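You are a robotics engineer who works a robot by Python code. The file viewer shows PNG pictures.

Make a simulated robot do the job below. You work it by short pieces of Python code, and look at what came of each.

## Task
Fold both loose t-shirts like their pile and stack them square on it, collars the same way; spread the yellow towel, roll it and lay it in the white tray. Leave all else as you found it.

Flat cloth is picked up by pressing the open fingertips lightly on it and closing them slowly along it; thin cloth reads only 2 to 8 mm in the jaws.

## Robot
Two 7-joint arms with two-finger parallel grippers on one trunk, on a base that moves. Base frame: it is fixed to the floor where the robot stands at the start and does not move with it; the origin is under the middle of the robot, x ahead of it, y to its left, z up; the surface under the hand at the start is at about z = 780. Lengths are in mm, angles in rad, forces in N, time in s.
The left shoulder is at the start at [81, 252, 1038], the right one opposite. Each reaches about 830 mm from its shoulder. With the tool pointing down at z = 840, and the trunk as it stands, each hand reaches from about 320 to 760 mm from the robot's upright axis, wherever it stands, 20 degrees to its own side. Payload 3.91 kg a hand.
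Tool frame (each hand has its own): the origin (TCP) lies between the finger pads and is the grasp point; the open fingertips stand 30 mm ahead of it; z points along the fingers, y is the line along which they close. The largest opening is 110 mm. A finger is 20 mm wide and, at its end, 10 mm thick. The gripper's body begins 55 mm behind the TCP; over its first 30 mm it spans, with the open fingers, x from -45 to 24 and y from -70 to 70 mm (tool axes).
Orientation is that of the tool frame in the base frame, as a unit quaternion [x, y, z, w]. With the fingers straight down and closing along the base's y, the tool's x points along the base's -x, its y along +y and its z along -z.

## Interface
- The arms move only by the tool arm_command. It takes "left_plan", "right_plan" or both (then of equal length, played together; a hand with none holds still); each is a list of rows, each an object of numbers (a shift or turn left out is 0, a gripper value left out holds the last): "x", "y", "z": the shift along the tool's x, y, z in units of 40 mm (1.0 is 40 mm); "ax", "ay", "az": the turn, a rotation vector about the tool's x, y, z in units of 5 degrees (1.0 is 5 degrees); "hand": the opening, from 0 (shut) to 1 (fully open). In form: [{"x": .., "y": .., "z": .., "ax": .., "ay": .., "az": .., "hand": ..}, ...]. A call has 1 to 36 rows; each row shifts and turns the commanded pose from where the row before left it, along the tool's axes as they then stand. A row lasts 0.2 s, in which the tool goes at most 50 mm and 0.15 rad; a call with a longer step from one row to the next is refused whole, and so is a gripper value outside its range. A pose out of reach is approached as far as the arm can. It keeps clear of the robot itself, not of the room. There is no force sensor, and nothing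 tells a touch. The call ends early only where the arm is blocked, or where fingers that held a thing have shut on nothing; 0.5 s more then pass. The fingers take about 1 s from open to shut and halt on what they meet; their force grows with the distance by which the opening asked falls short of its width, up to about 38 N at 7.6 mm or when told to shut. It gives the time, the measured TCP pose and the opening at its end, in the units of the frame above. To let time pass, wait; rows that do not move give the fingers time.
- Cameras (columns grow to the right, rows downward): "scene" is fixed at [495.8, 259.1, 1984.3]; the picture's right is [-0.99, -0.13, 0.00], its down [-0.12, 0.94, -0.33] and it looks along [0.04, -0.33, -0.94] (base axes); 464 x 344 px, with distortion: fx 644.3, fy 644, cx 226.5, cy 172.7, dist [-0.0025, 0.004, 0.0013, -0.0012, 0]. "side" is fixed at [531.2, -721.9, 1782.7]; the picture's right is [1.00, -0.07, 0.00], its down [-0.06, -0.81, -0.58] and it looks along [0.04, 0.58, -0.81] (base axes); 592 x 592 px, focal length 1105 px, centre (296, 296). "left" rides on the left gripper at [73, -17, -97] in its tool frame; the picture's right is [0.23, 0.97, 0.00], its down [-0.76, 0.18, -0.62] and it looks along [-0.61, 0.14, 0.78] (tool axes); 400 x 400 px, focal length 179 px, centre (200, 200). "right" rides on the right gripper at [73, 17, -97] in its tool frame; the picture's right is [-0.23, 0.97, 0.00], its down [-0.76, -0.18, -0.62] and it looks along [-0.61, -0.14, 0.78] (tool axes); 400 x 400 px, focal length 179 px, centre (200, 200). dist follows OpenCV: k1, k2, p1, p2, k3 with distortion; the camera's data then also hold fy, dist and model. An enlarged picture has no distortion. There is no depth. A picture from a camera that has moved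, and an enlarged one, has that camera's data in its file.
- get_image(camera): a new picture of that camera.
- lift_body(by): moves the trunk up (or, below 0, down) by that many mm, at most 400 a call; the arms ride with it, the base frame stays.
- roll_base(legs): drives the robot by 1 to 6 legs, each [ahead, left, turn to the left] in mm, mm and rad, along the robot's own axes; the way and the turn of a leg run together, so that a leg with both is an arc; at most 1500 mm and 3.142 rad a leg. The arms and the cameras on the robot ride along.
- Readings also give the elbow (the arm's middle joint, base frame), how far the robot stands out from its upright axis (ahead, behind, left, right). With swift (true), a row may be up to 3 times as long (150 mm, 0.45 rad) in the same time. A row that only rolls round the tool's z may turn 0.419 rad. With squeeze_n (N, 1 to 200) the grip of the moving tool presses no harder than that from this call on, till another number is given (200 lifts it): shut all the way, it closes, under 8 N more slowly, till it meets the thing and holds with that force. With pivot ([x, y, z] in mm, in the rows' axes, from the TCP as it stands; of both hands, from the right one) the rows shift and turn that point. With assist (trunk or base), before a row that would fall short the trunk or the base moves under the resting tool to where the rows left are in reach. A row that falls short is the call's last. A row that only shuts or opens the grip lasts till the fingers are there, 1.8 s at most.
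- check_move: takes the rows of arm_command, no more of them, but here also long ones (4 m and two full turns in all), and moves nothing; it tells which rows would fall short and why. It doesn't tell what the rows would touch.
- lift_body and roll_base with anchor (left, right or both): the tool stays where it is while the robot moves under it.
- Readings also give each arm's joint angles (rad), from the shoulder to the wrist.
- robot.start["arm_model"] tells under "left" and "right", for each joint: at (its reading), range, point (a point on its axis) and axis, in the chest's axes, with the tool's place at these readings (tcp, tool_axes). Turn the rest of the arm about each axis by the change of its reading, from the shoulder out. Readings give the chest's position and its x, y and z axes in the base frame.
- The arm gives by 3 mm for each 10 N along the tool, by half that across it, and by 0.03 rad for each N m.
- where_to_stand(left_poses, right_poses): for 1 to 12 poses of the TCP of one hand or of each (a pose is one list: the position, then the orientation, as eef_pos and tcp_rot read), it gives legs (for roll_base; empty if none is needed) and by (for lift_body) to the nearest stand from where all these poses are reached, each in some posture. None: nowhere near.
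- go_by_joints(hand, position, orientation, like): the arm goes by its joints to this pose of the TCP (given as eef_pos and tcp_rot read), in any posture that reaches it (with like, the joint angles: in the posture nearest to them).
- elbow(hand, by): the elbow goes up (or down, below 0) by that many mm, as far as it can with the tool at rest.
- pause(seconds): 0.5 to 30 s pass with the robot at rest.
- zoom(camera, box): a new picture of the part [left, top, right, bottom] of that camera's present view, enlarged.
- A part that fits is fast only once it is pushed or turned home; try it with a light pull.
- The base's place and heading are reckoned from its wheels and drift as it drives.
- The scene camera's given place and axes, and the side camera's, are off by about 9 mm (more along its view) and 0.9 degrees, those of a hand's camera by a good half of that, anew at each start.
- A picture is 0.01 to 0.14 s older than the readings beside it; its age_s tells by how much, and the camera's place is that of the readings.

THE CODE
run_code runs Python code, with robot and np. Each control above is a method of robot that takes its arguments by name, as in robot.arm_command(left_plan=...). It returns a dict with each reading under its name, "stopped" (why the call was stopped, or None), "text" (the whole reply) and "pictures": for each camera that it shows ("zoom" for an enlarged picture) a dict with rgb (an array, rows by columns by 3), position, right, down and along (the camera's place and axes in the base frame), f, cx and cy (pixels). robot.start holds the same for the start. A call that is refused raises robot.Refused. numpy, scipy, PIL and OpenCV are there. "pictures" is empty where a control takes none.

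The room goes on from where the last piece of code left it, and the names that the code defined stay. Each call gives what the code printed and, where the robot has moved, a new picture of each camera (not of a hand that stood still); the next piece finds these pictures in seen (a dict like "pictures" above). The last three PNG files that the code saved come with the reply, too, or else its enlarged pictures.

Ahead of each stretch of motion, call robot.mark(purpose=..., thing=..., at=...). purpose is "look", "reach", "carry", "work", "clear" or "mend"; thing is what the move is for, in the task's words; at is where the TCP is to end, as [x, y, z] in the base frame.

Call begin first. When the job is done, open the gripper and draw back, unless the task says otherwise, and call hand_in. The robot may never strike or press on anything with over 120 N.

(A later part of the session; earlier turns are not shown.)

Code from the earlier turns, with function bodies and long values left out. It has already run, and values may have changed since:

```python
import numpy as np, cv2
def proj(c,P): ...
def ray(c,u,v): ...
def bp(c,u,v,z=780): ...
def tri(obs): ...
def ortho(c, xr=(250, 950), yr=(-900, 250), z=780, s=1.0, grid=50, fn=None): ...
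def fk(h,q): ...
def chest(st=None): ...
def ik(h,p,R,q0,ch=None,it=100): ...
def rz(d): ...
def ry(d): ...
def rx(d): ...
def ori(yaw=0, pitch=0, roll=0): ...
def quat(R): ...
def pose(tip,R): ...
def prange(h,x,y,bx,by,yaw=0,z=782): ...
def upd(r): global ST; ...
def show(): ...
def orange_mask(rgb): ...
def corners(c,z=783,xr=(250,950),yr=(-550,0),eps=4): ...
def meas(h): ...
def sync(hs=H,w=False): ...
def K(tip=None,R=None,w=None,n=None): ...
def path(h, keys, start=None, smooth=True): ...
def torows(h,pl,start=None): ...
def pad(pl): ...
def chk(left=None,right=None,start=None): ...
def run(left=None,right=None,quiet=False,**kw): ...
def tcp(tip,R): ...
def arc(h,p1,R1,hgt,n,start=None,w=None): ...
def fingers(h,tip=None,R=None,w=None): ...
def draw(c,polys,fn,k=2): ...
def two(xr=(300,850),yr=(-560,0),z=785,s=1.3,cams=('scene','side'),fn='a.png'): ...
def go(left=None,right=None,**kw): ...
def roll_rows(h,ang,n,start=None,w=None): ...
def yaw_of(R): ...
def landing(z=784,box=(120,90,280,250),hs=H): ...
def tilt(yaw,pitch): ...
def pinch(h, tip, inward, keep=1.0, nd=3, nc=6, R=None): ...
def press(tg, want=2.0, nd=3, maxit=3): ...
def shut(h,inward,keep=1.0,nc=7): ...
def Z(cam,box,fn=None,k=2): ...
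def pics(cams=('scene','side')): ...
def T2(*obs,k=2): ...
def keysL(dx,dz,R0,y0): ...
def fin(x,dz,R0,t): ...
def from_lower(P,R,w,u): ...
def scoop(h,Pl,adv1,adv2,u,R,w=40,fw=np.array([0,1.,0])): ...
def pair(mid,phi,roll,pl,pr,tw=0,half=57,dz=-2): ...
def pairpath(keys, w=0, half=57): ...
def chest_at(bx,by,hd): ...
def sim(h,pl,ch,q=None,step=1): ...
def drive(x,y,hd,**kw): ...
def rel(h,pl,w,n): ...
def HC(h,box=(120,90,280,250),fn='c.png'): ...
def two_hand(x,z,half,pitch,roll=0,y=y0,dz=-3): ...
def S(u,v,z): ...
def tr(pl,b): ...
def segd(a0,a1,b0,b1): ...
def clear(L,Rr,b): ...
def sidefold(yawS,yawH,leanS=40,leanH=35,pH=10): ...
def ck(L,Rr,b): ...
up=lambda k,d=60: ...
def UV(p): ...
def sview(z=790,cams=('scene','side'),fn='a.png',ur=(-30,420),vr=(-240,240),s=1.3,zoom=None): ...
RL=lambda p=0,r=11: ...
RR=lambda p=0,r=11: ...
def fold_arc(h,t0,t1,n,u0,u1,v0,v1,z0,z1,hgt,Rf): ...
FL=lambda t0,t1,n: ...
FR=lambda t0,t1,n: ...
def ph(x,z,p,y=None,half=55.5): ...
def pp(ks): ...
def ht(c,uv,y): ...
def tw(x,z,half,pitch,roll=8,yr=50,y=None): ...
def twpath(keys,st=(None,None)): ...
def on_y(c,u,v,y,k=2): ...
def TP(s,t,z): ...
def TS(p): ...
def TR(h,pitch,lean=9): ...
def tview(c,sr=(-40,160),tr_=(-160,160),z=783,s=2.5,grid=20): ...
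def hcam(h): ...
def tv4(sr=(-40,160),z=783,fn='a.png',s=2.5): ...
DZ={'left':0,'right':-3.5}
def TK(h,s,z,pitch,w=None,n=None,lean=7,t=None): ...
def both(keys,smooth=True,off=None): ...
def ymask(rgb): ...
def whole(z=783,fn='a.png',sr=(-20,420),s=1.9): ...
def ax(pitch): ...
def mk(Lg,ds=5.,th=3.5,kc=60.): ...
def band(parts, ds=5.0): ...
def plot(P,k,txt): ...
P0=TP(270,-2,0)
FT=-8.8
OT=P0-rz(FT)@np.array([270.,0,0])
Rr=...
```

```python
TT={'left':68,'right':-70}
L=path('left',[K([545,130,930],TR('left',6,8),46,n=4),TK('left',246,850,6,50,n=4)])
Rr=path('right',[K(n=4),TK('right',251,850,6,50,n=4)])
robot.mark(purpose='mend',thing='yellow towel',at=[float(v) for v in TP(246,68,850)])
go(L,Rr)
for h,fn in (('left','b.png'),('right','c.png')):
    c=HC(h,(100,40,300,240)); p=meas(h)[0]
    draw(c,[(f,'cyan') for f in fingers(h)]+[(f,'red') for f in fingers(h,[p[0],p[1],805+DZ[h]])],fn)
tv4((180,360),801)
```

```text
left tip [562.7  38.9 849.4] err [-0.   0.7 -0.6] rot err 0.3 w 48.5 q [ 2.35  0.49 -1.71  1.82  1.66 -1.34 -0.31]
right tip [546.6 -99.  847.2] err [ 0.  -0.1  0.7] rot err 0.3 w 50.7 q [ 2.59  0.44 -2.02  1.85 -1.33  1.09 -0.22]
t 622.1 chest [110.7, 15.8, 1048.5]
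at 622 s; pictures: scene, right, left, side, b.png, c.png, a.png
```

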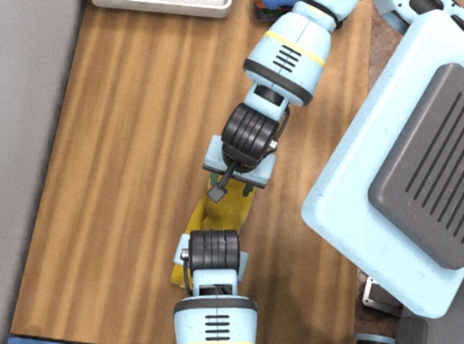

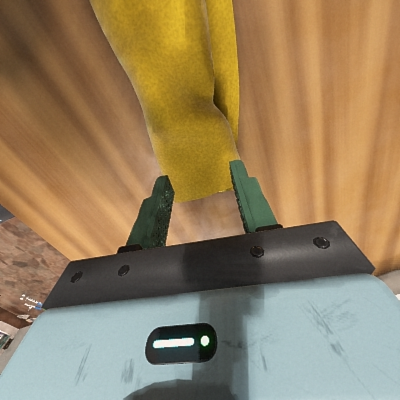

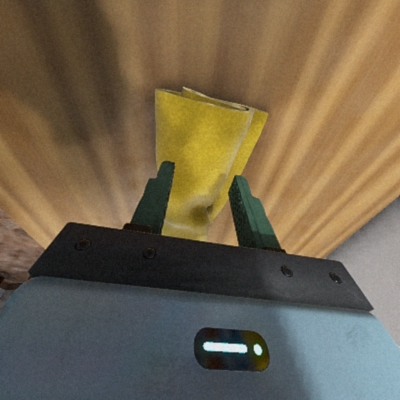

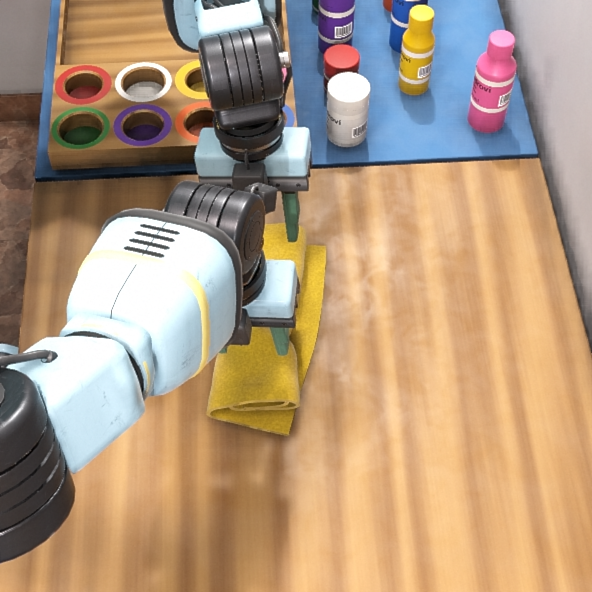

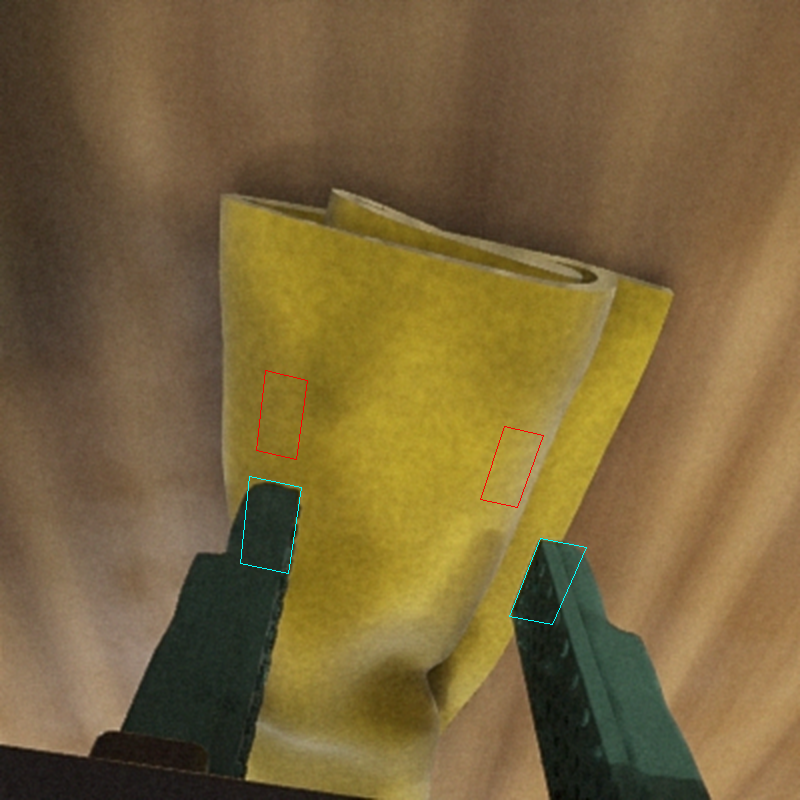

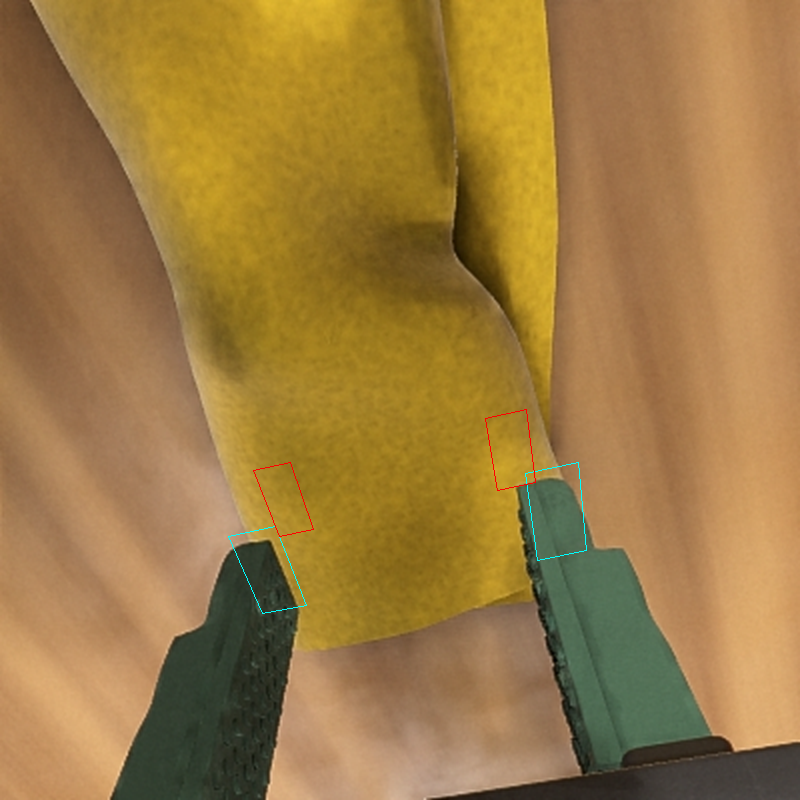

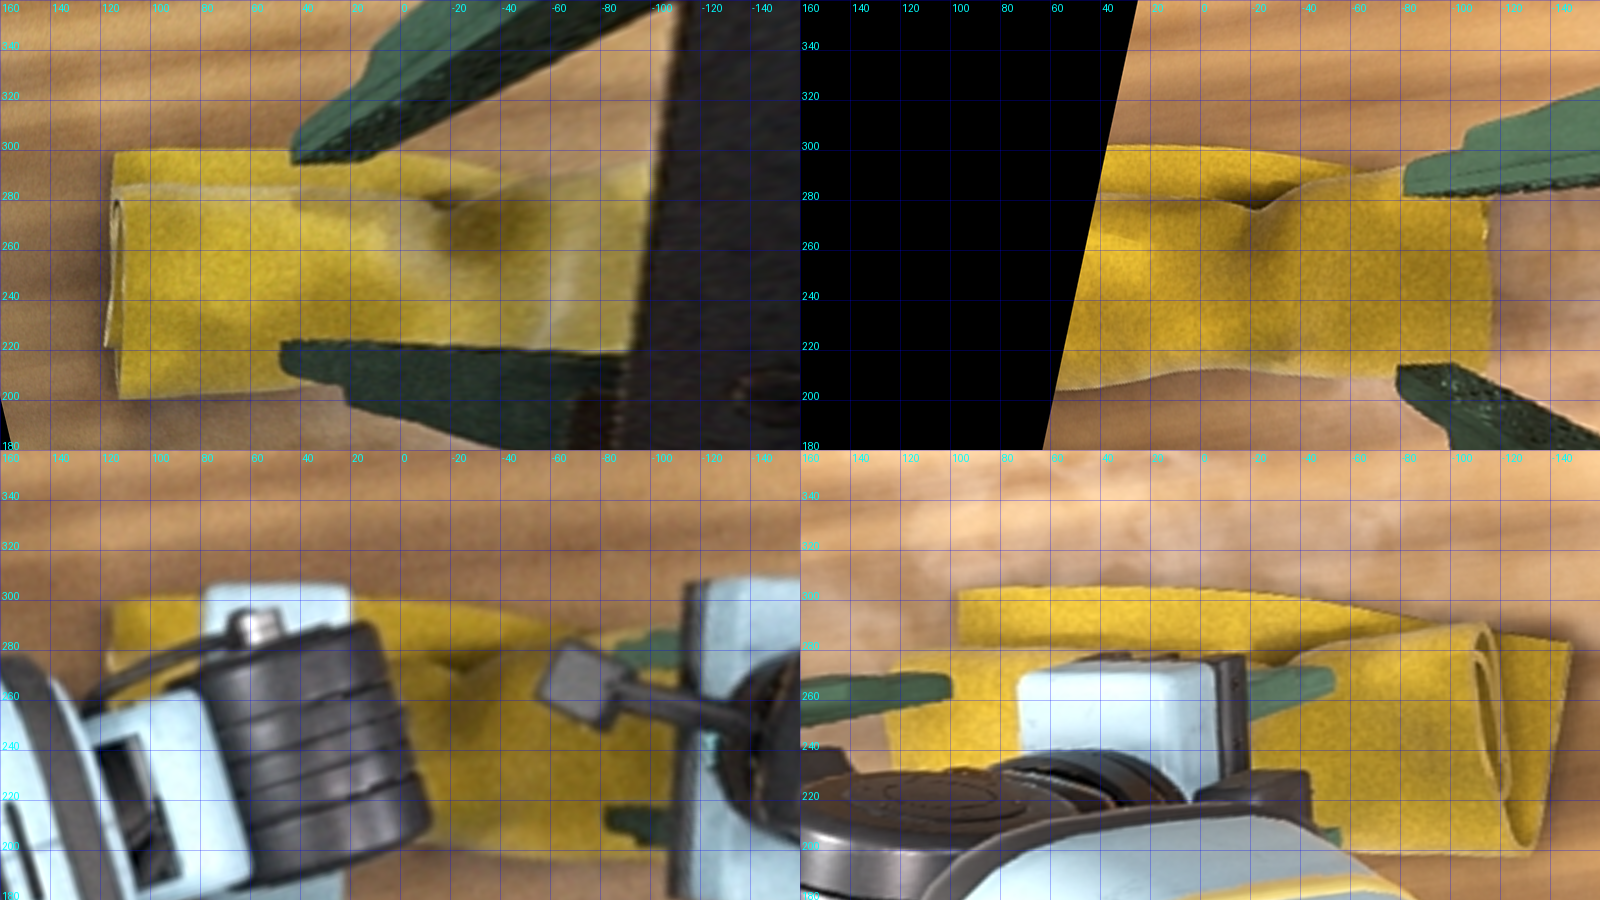

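```python
L,Rr=both([(242,798,12,50,4),(234,798,12,0,7),(234,798,12,0,1)],smooth=False,off={'left':0,'right':6})
robot.mark(purpose='mend',thing='yellow towel',at=[float(v) for v in TP(234,68,798)])
go(L,Rr)
cl=HC('left',(100,50,300,250),'b.png'); Z('side',(140,200,400,460),'c.png'); tv4((180,360),801)
```

```text
left tip [552.   40.6 797.8] err [ 1.1  0.5 -0.2] rot err 0.2 w 8.9 q [ 2.28  0.52 -1.8   1.96  1.42 -1.22 -0.16]
right tip [536.2 -97.9 795.1] err [ 0.5 -0.7  0.6] rot err 0.3 w 8.9 q [ 2.54  0.42 -2.11  1.97 -1.61  0.97  0.  ]
t 624.9 chest [110.7, 15.6, 1049.4]
at 625 s; pictures: scene, right, left, side, b.png, c.png, a.png
```

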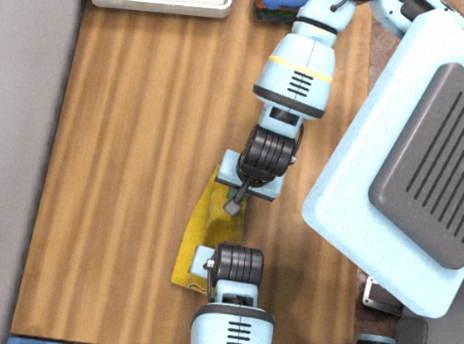

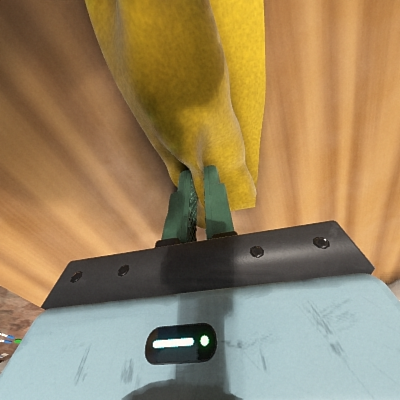

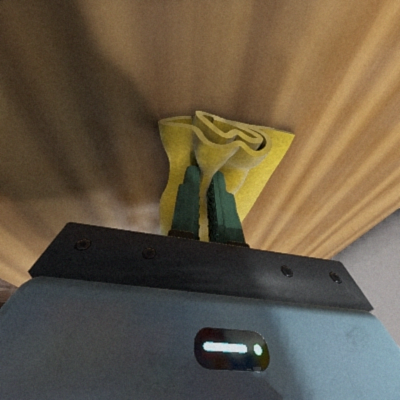

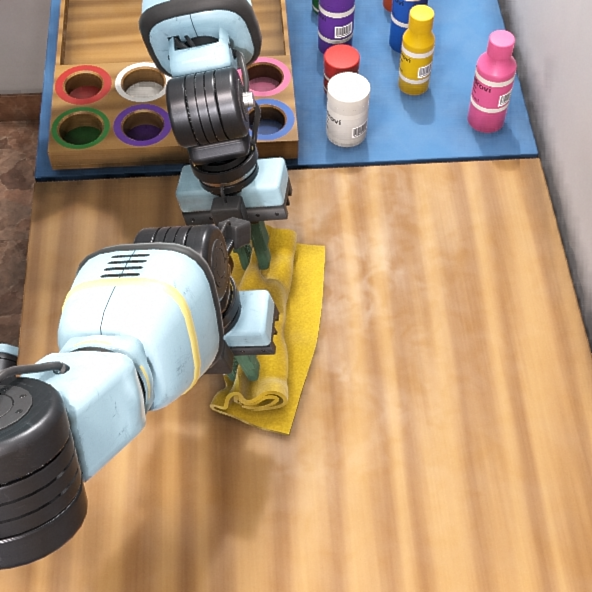

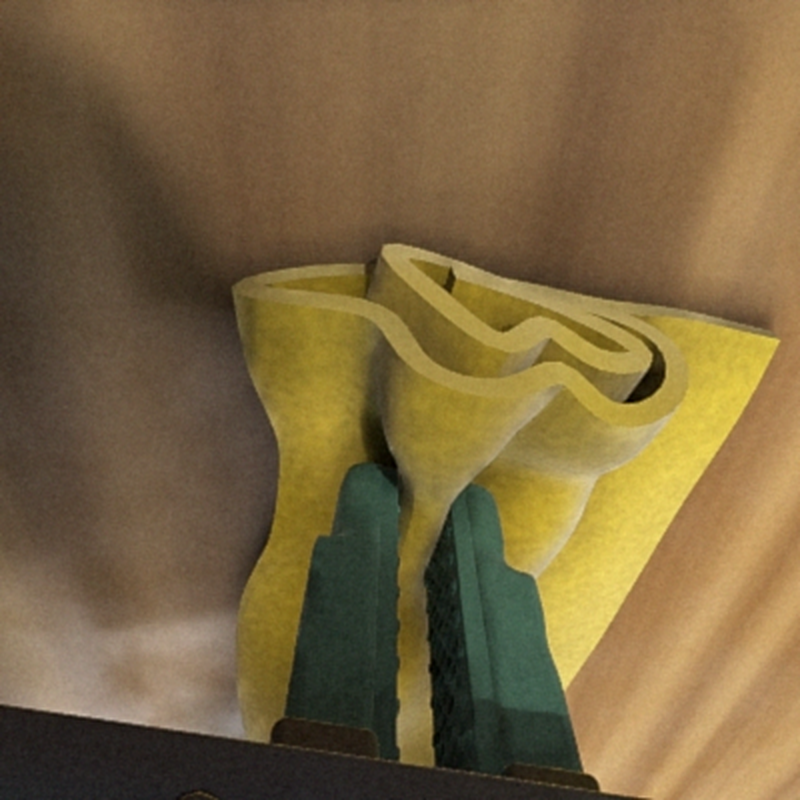

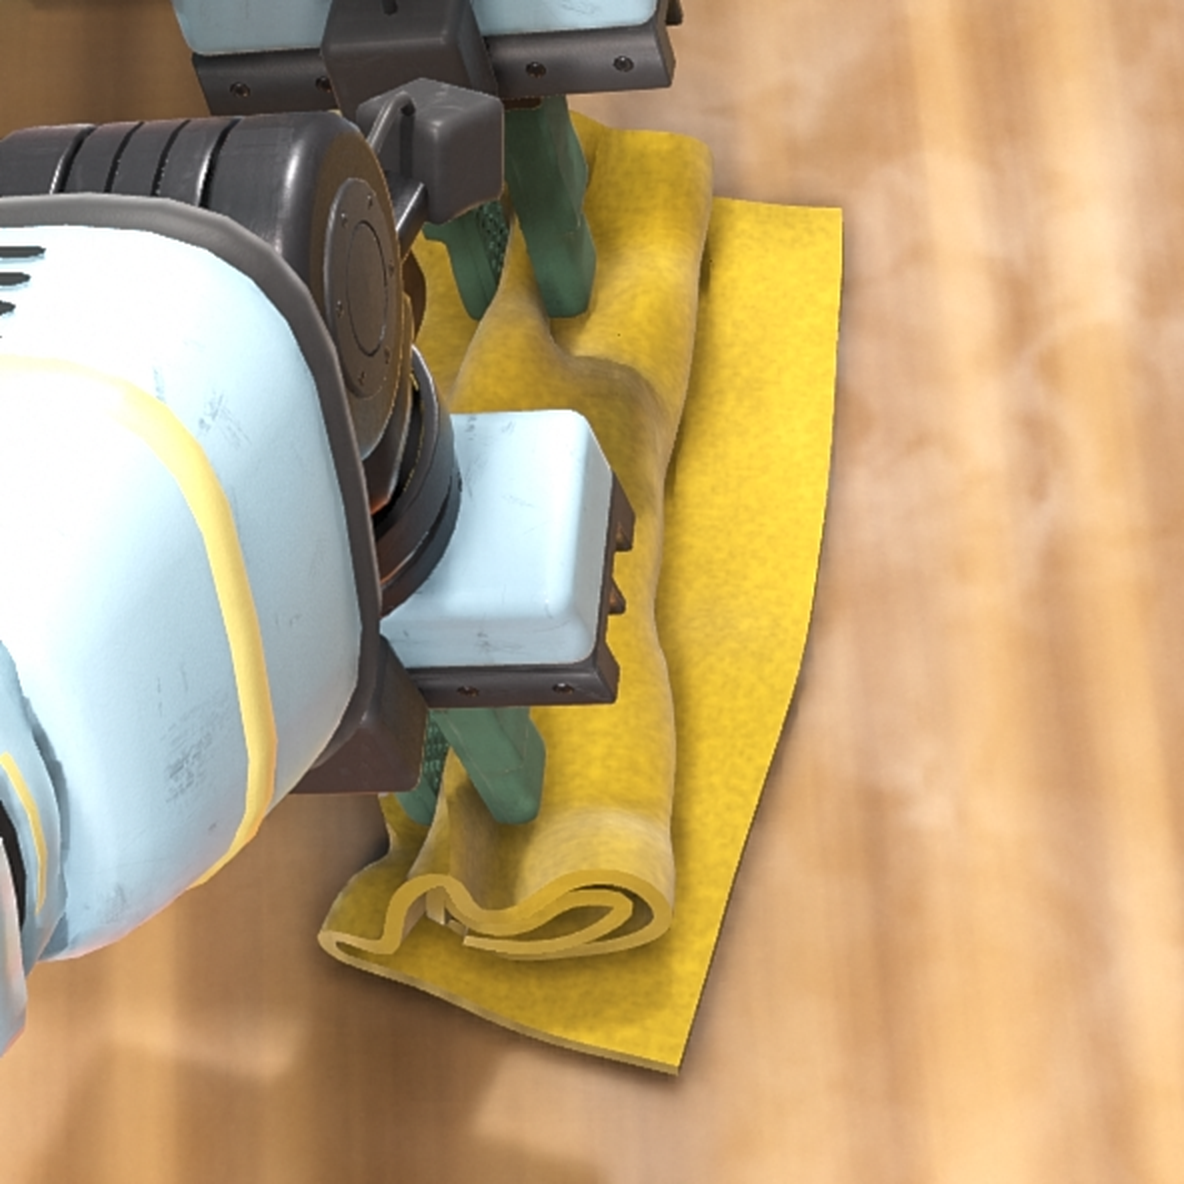

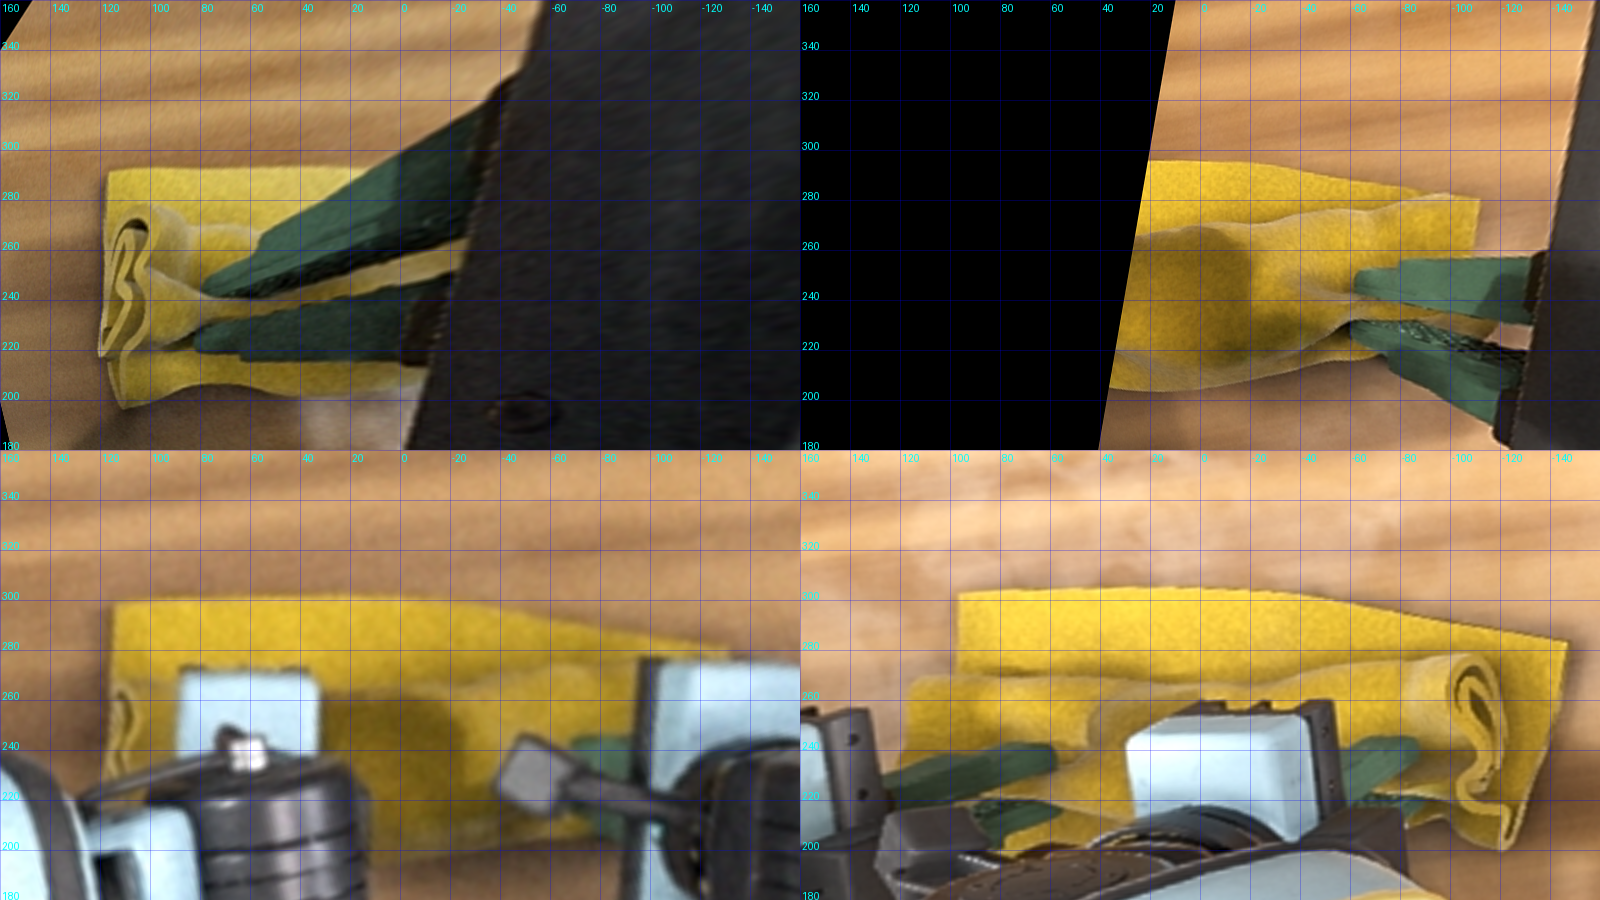

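```python
show()
```

```text
left tip [552.   40.6 797.8] z [ 0.19 -0.15 -0.97] y [ 0.97 -0.15  0.21] w 8.9 q [ 2.28  0.52 -1.8   1.96  1.42 -1.22 -0.16]
right tip [536.2 -97.9 795.1] z [ 0.23  0.09 -0.97] y [ 0.97 -0.15  0.21] w 8.9 q [ 2.54  0.42 -2.11  1.97 -1.61  0.97  0.  ]
t 624.9 base [47.7, 23.5, -0.098] chest [110.7, 15.6, 1049.4] stopped None
at 625 s; pictures: none, as the robot has not moved
```

```python
tv4((150,350),z=800)
HC('left',(100,50,300,250),'b.png'); HC('right',(100,50,300,250),'c.png')
print(OT,FT)
```

```text
[309.25   8.7    0.  ] -8.8
at 625 s; pictures: a.png, b.png, c.png
```

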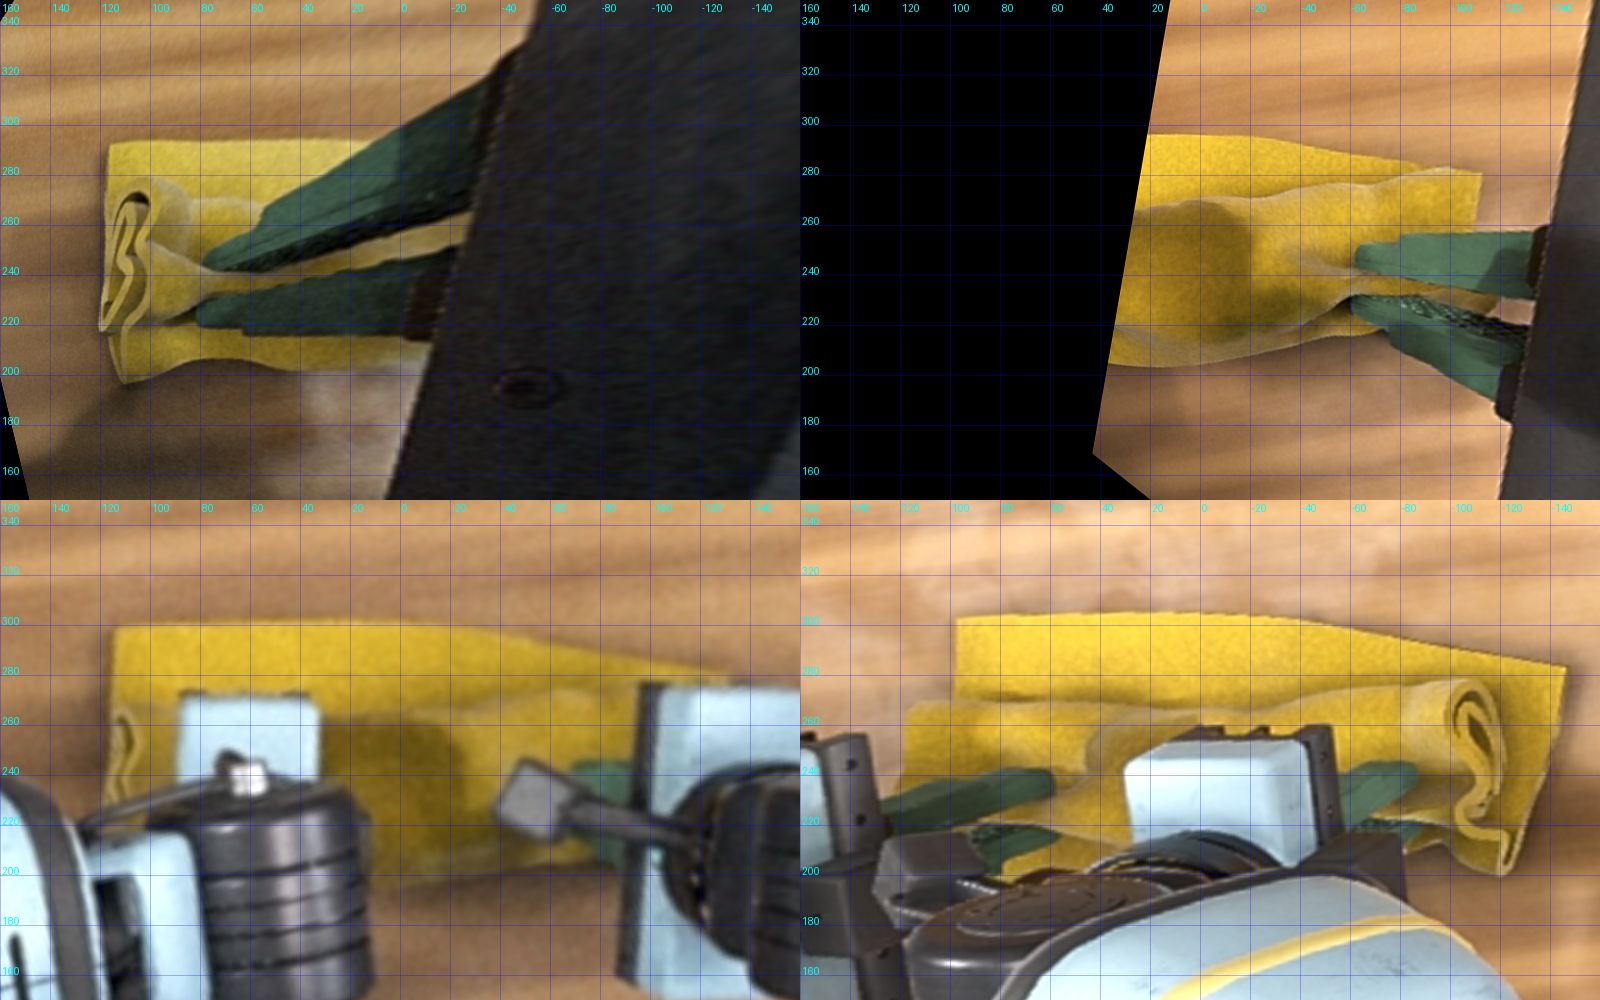

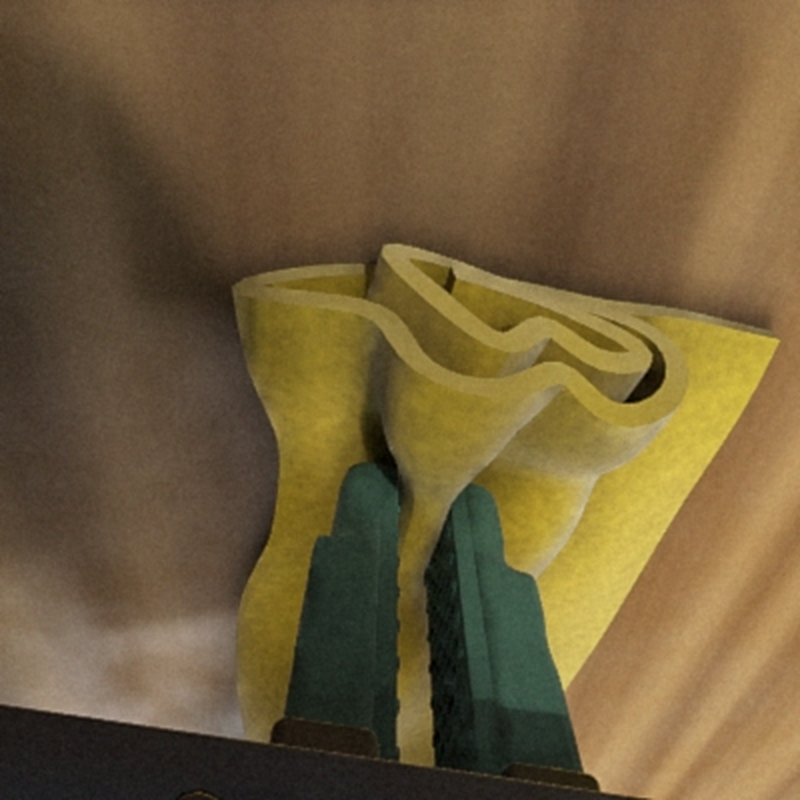

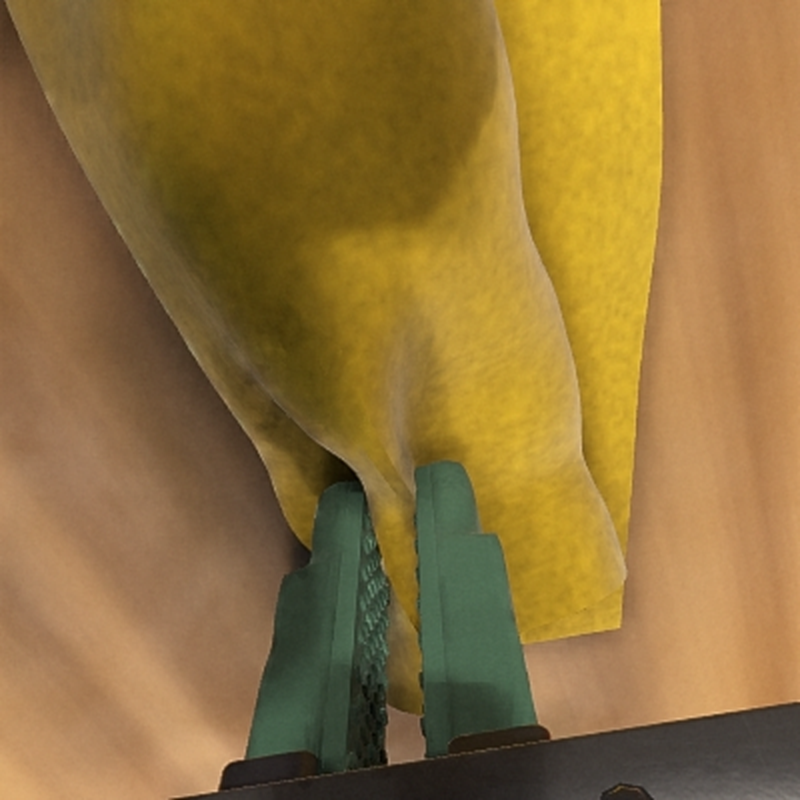

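```python
robot.mark(purpose='mend',thing='yellow towel',at=[float(v) for v in TP(228,68,880)])
TT={'left':70,'right':-75}
L,Rr=both([(232,822,10,None,2),(226,850,6,None,3)],off={'left':0,'right':2})
go(L,Rr)
tv4((150,350),z=800)
HC('left',(100,50,300,250),'b.png'); HC('right',(100,50,300,250),'c.png')
```

```text
left tip [543.5  43.5 849.6] err [ 0.2  0.2 -0.4] rot err 0.2 w 8.5 q [ 2.35  0.52 -1.71  1.91  1.64 -1.33 -0.25]
right tip [ 523.3 -101.4  846.9] err [ 0.2 -1.1  0.4] rot err 0.3 w 8.5 q [ 2.61  0.47 -2.02  1.95 -1.36  1.08 -0.15]
t 626.4 chest [110.7, 15.6, 1049.7]
at 626 s; pictures: scene, right, left, side, a.png, b.png, c.png
```

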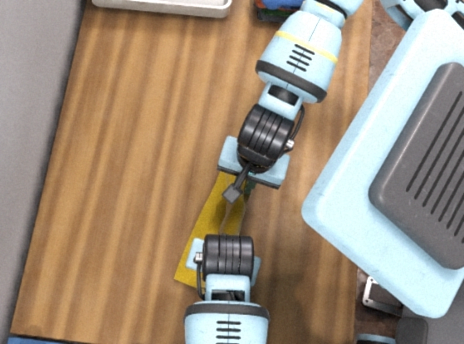

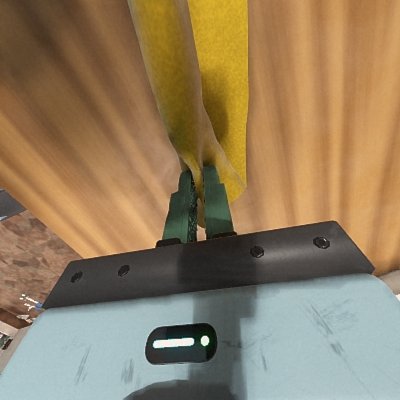

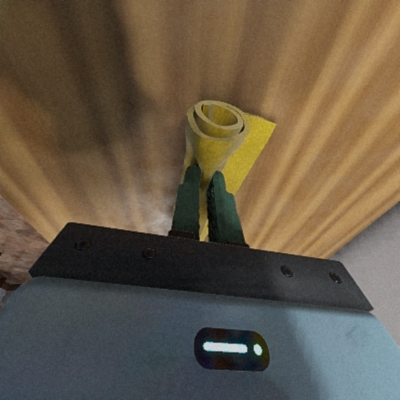

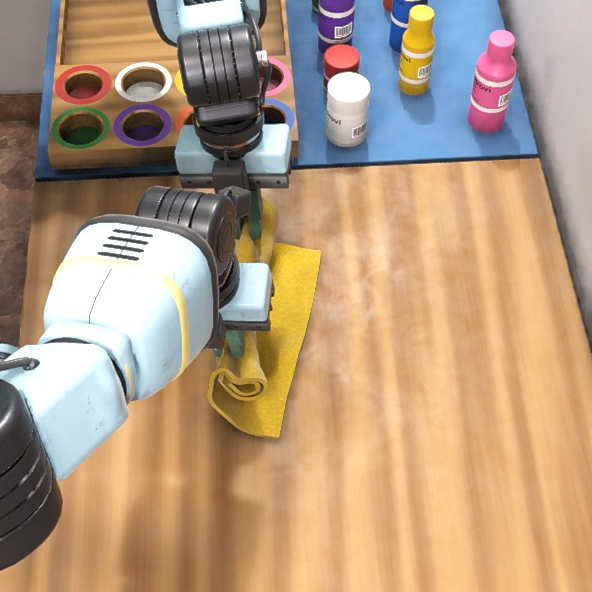

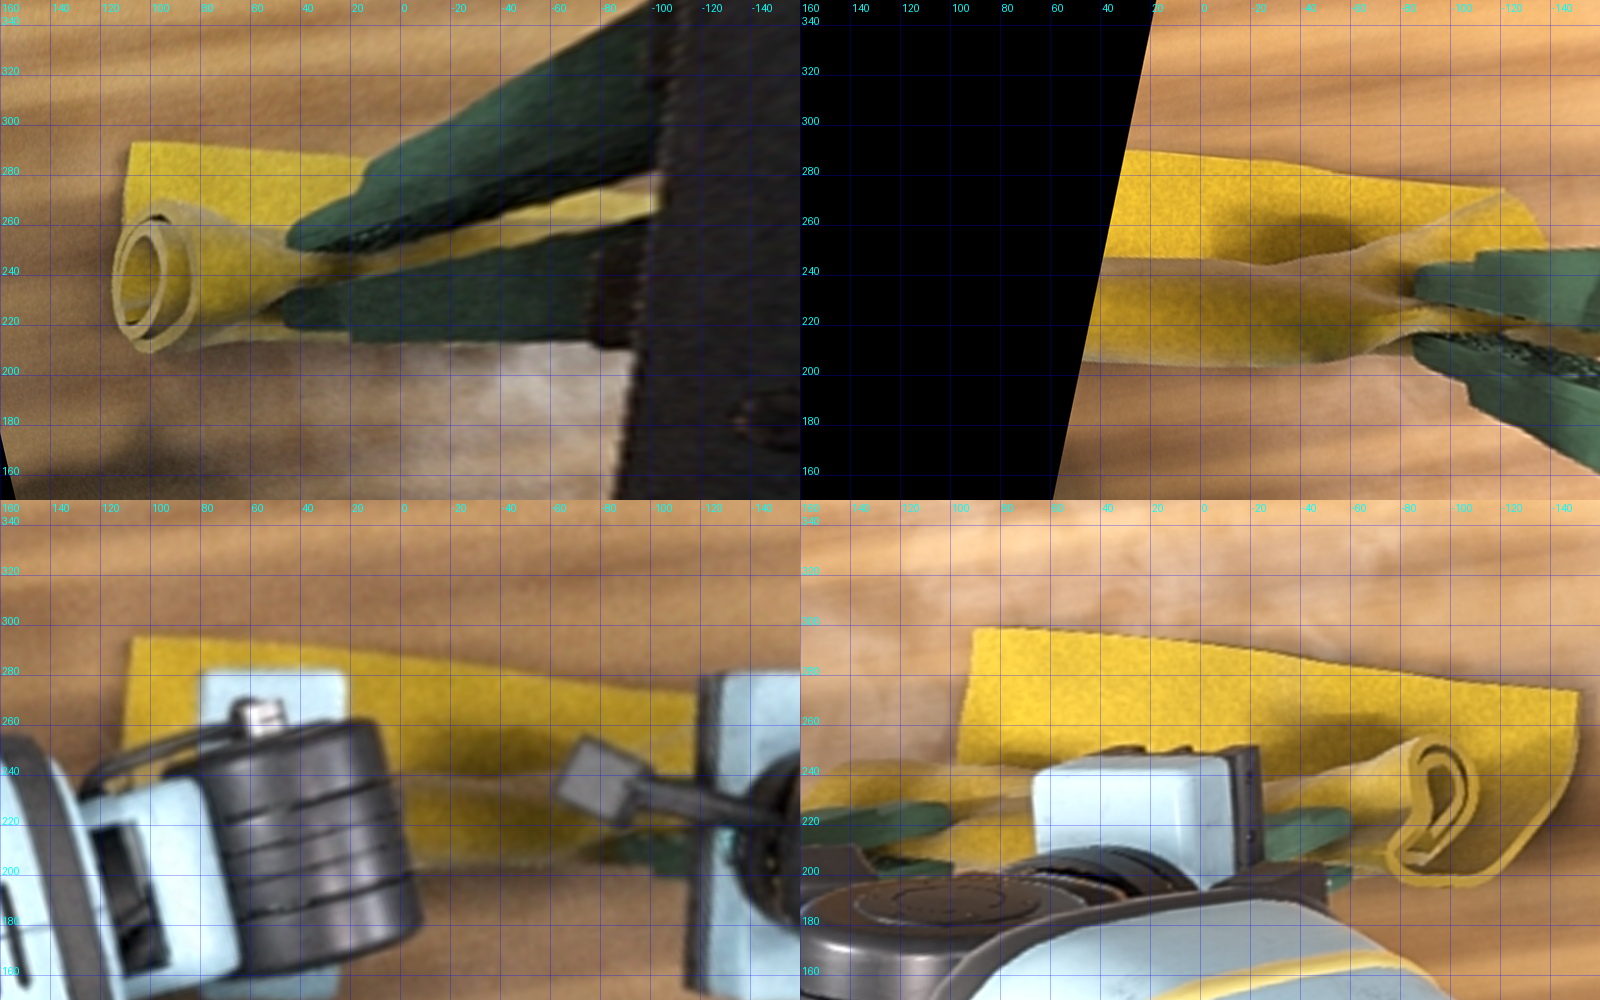

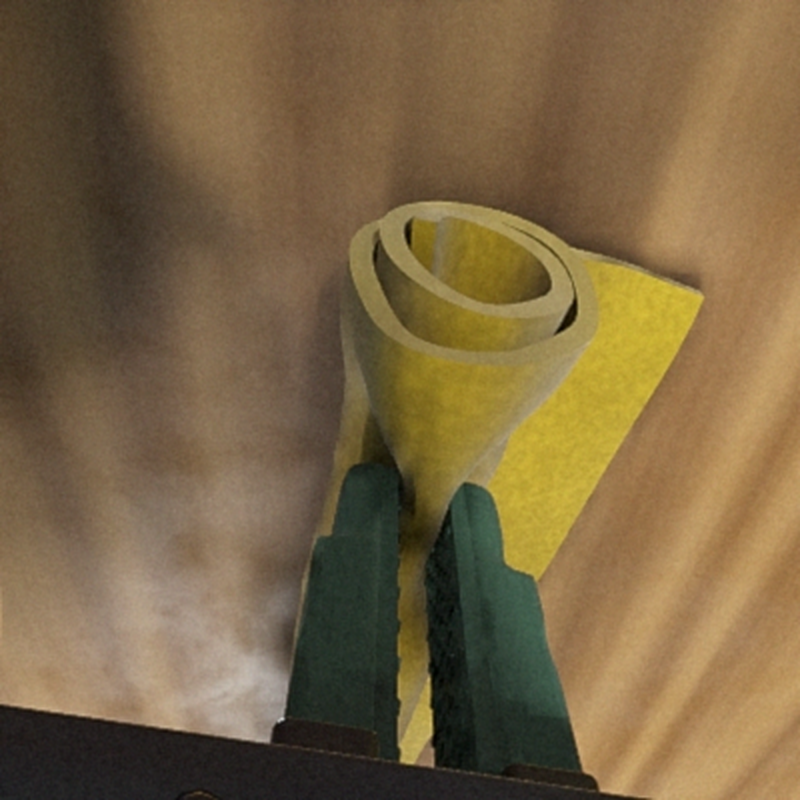

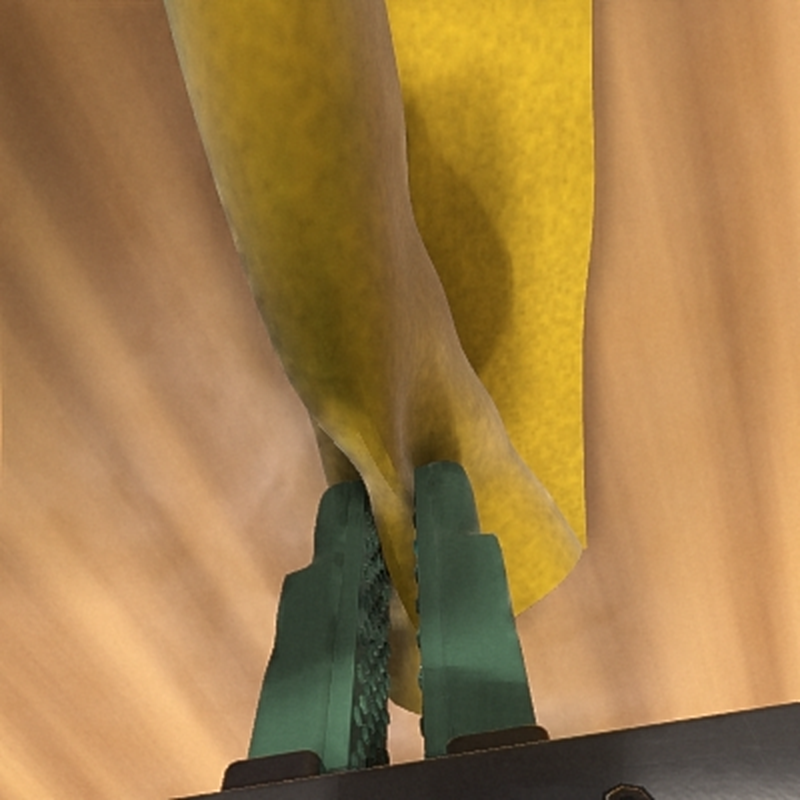

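```python
robot.mark(purpose='work',thing='yellow towel',at=[float(v) for v in TP(282,66,835)])
TT={'left':67,'right':-78}
L,Rr=both([(217,840,6,None,2),(213,826,4,None,2)],off={'left':2,'right':-1})
go(L,Rr)
tv4((150,350),z=800)
HC('left',(100,50,300,250),'b.png'); Z('side',(170,300,330,460),'c.png')
```

```text
left tip [531.9  42.1 825.7] err [-0.1  0.  -0.3] rot err 0.0 w 8.5 q [ 2.33  0.52 -1.75  1.92  1.64 -1.3  -0.24]
right tip [ 507.3 -101.6  822.1] err [ 0.5 -0.7 -0.4] rot err 0.1 w 8.1 q [ 2.58  0.46 -2.06  1.98 -1.37  1.04 -0.13]
t 627.7 chest [110.8, 15.5, 1048.9]
at 628 s; pictures: scene, right, left, side, a.png, b.png, c.png
```

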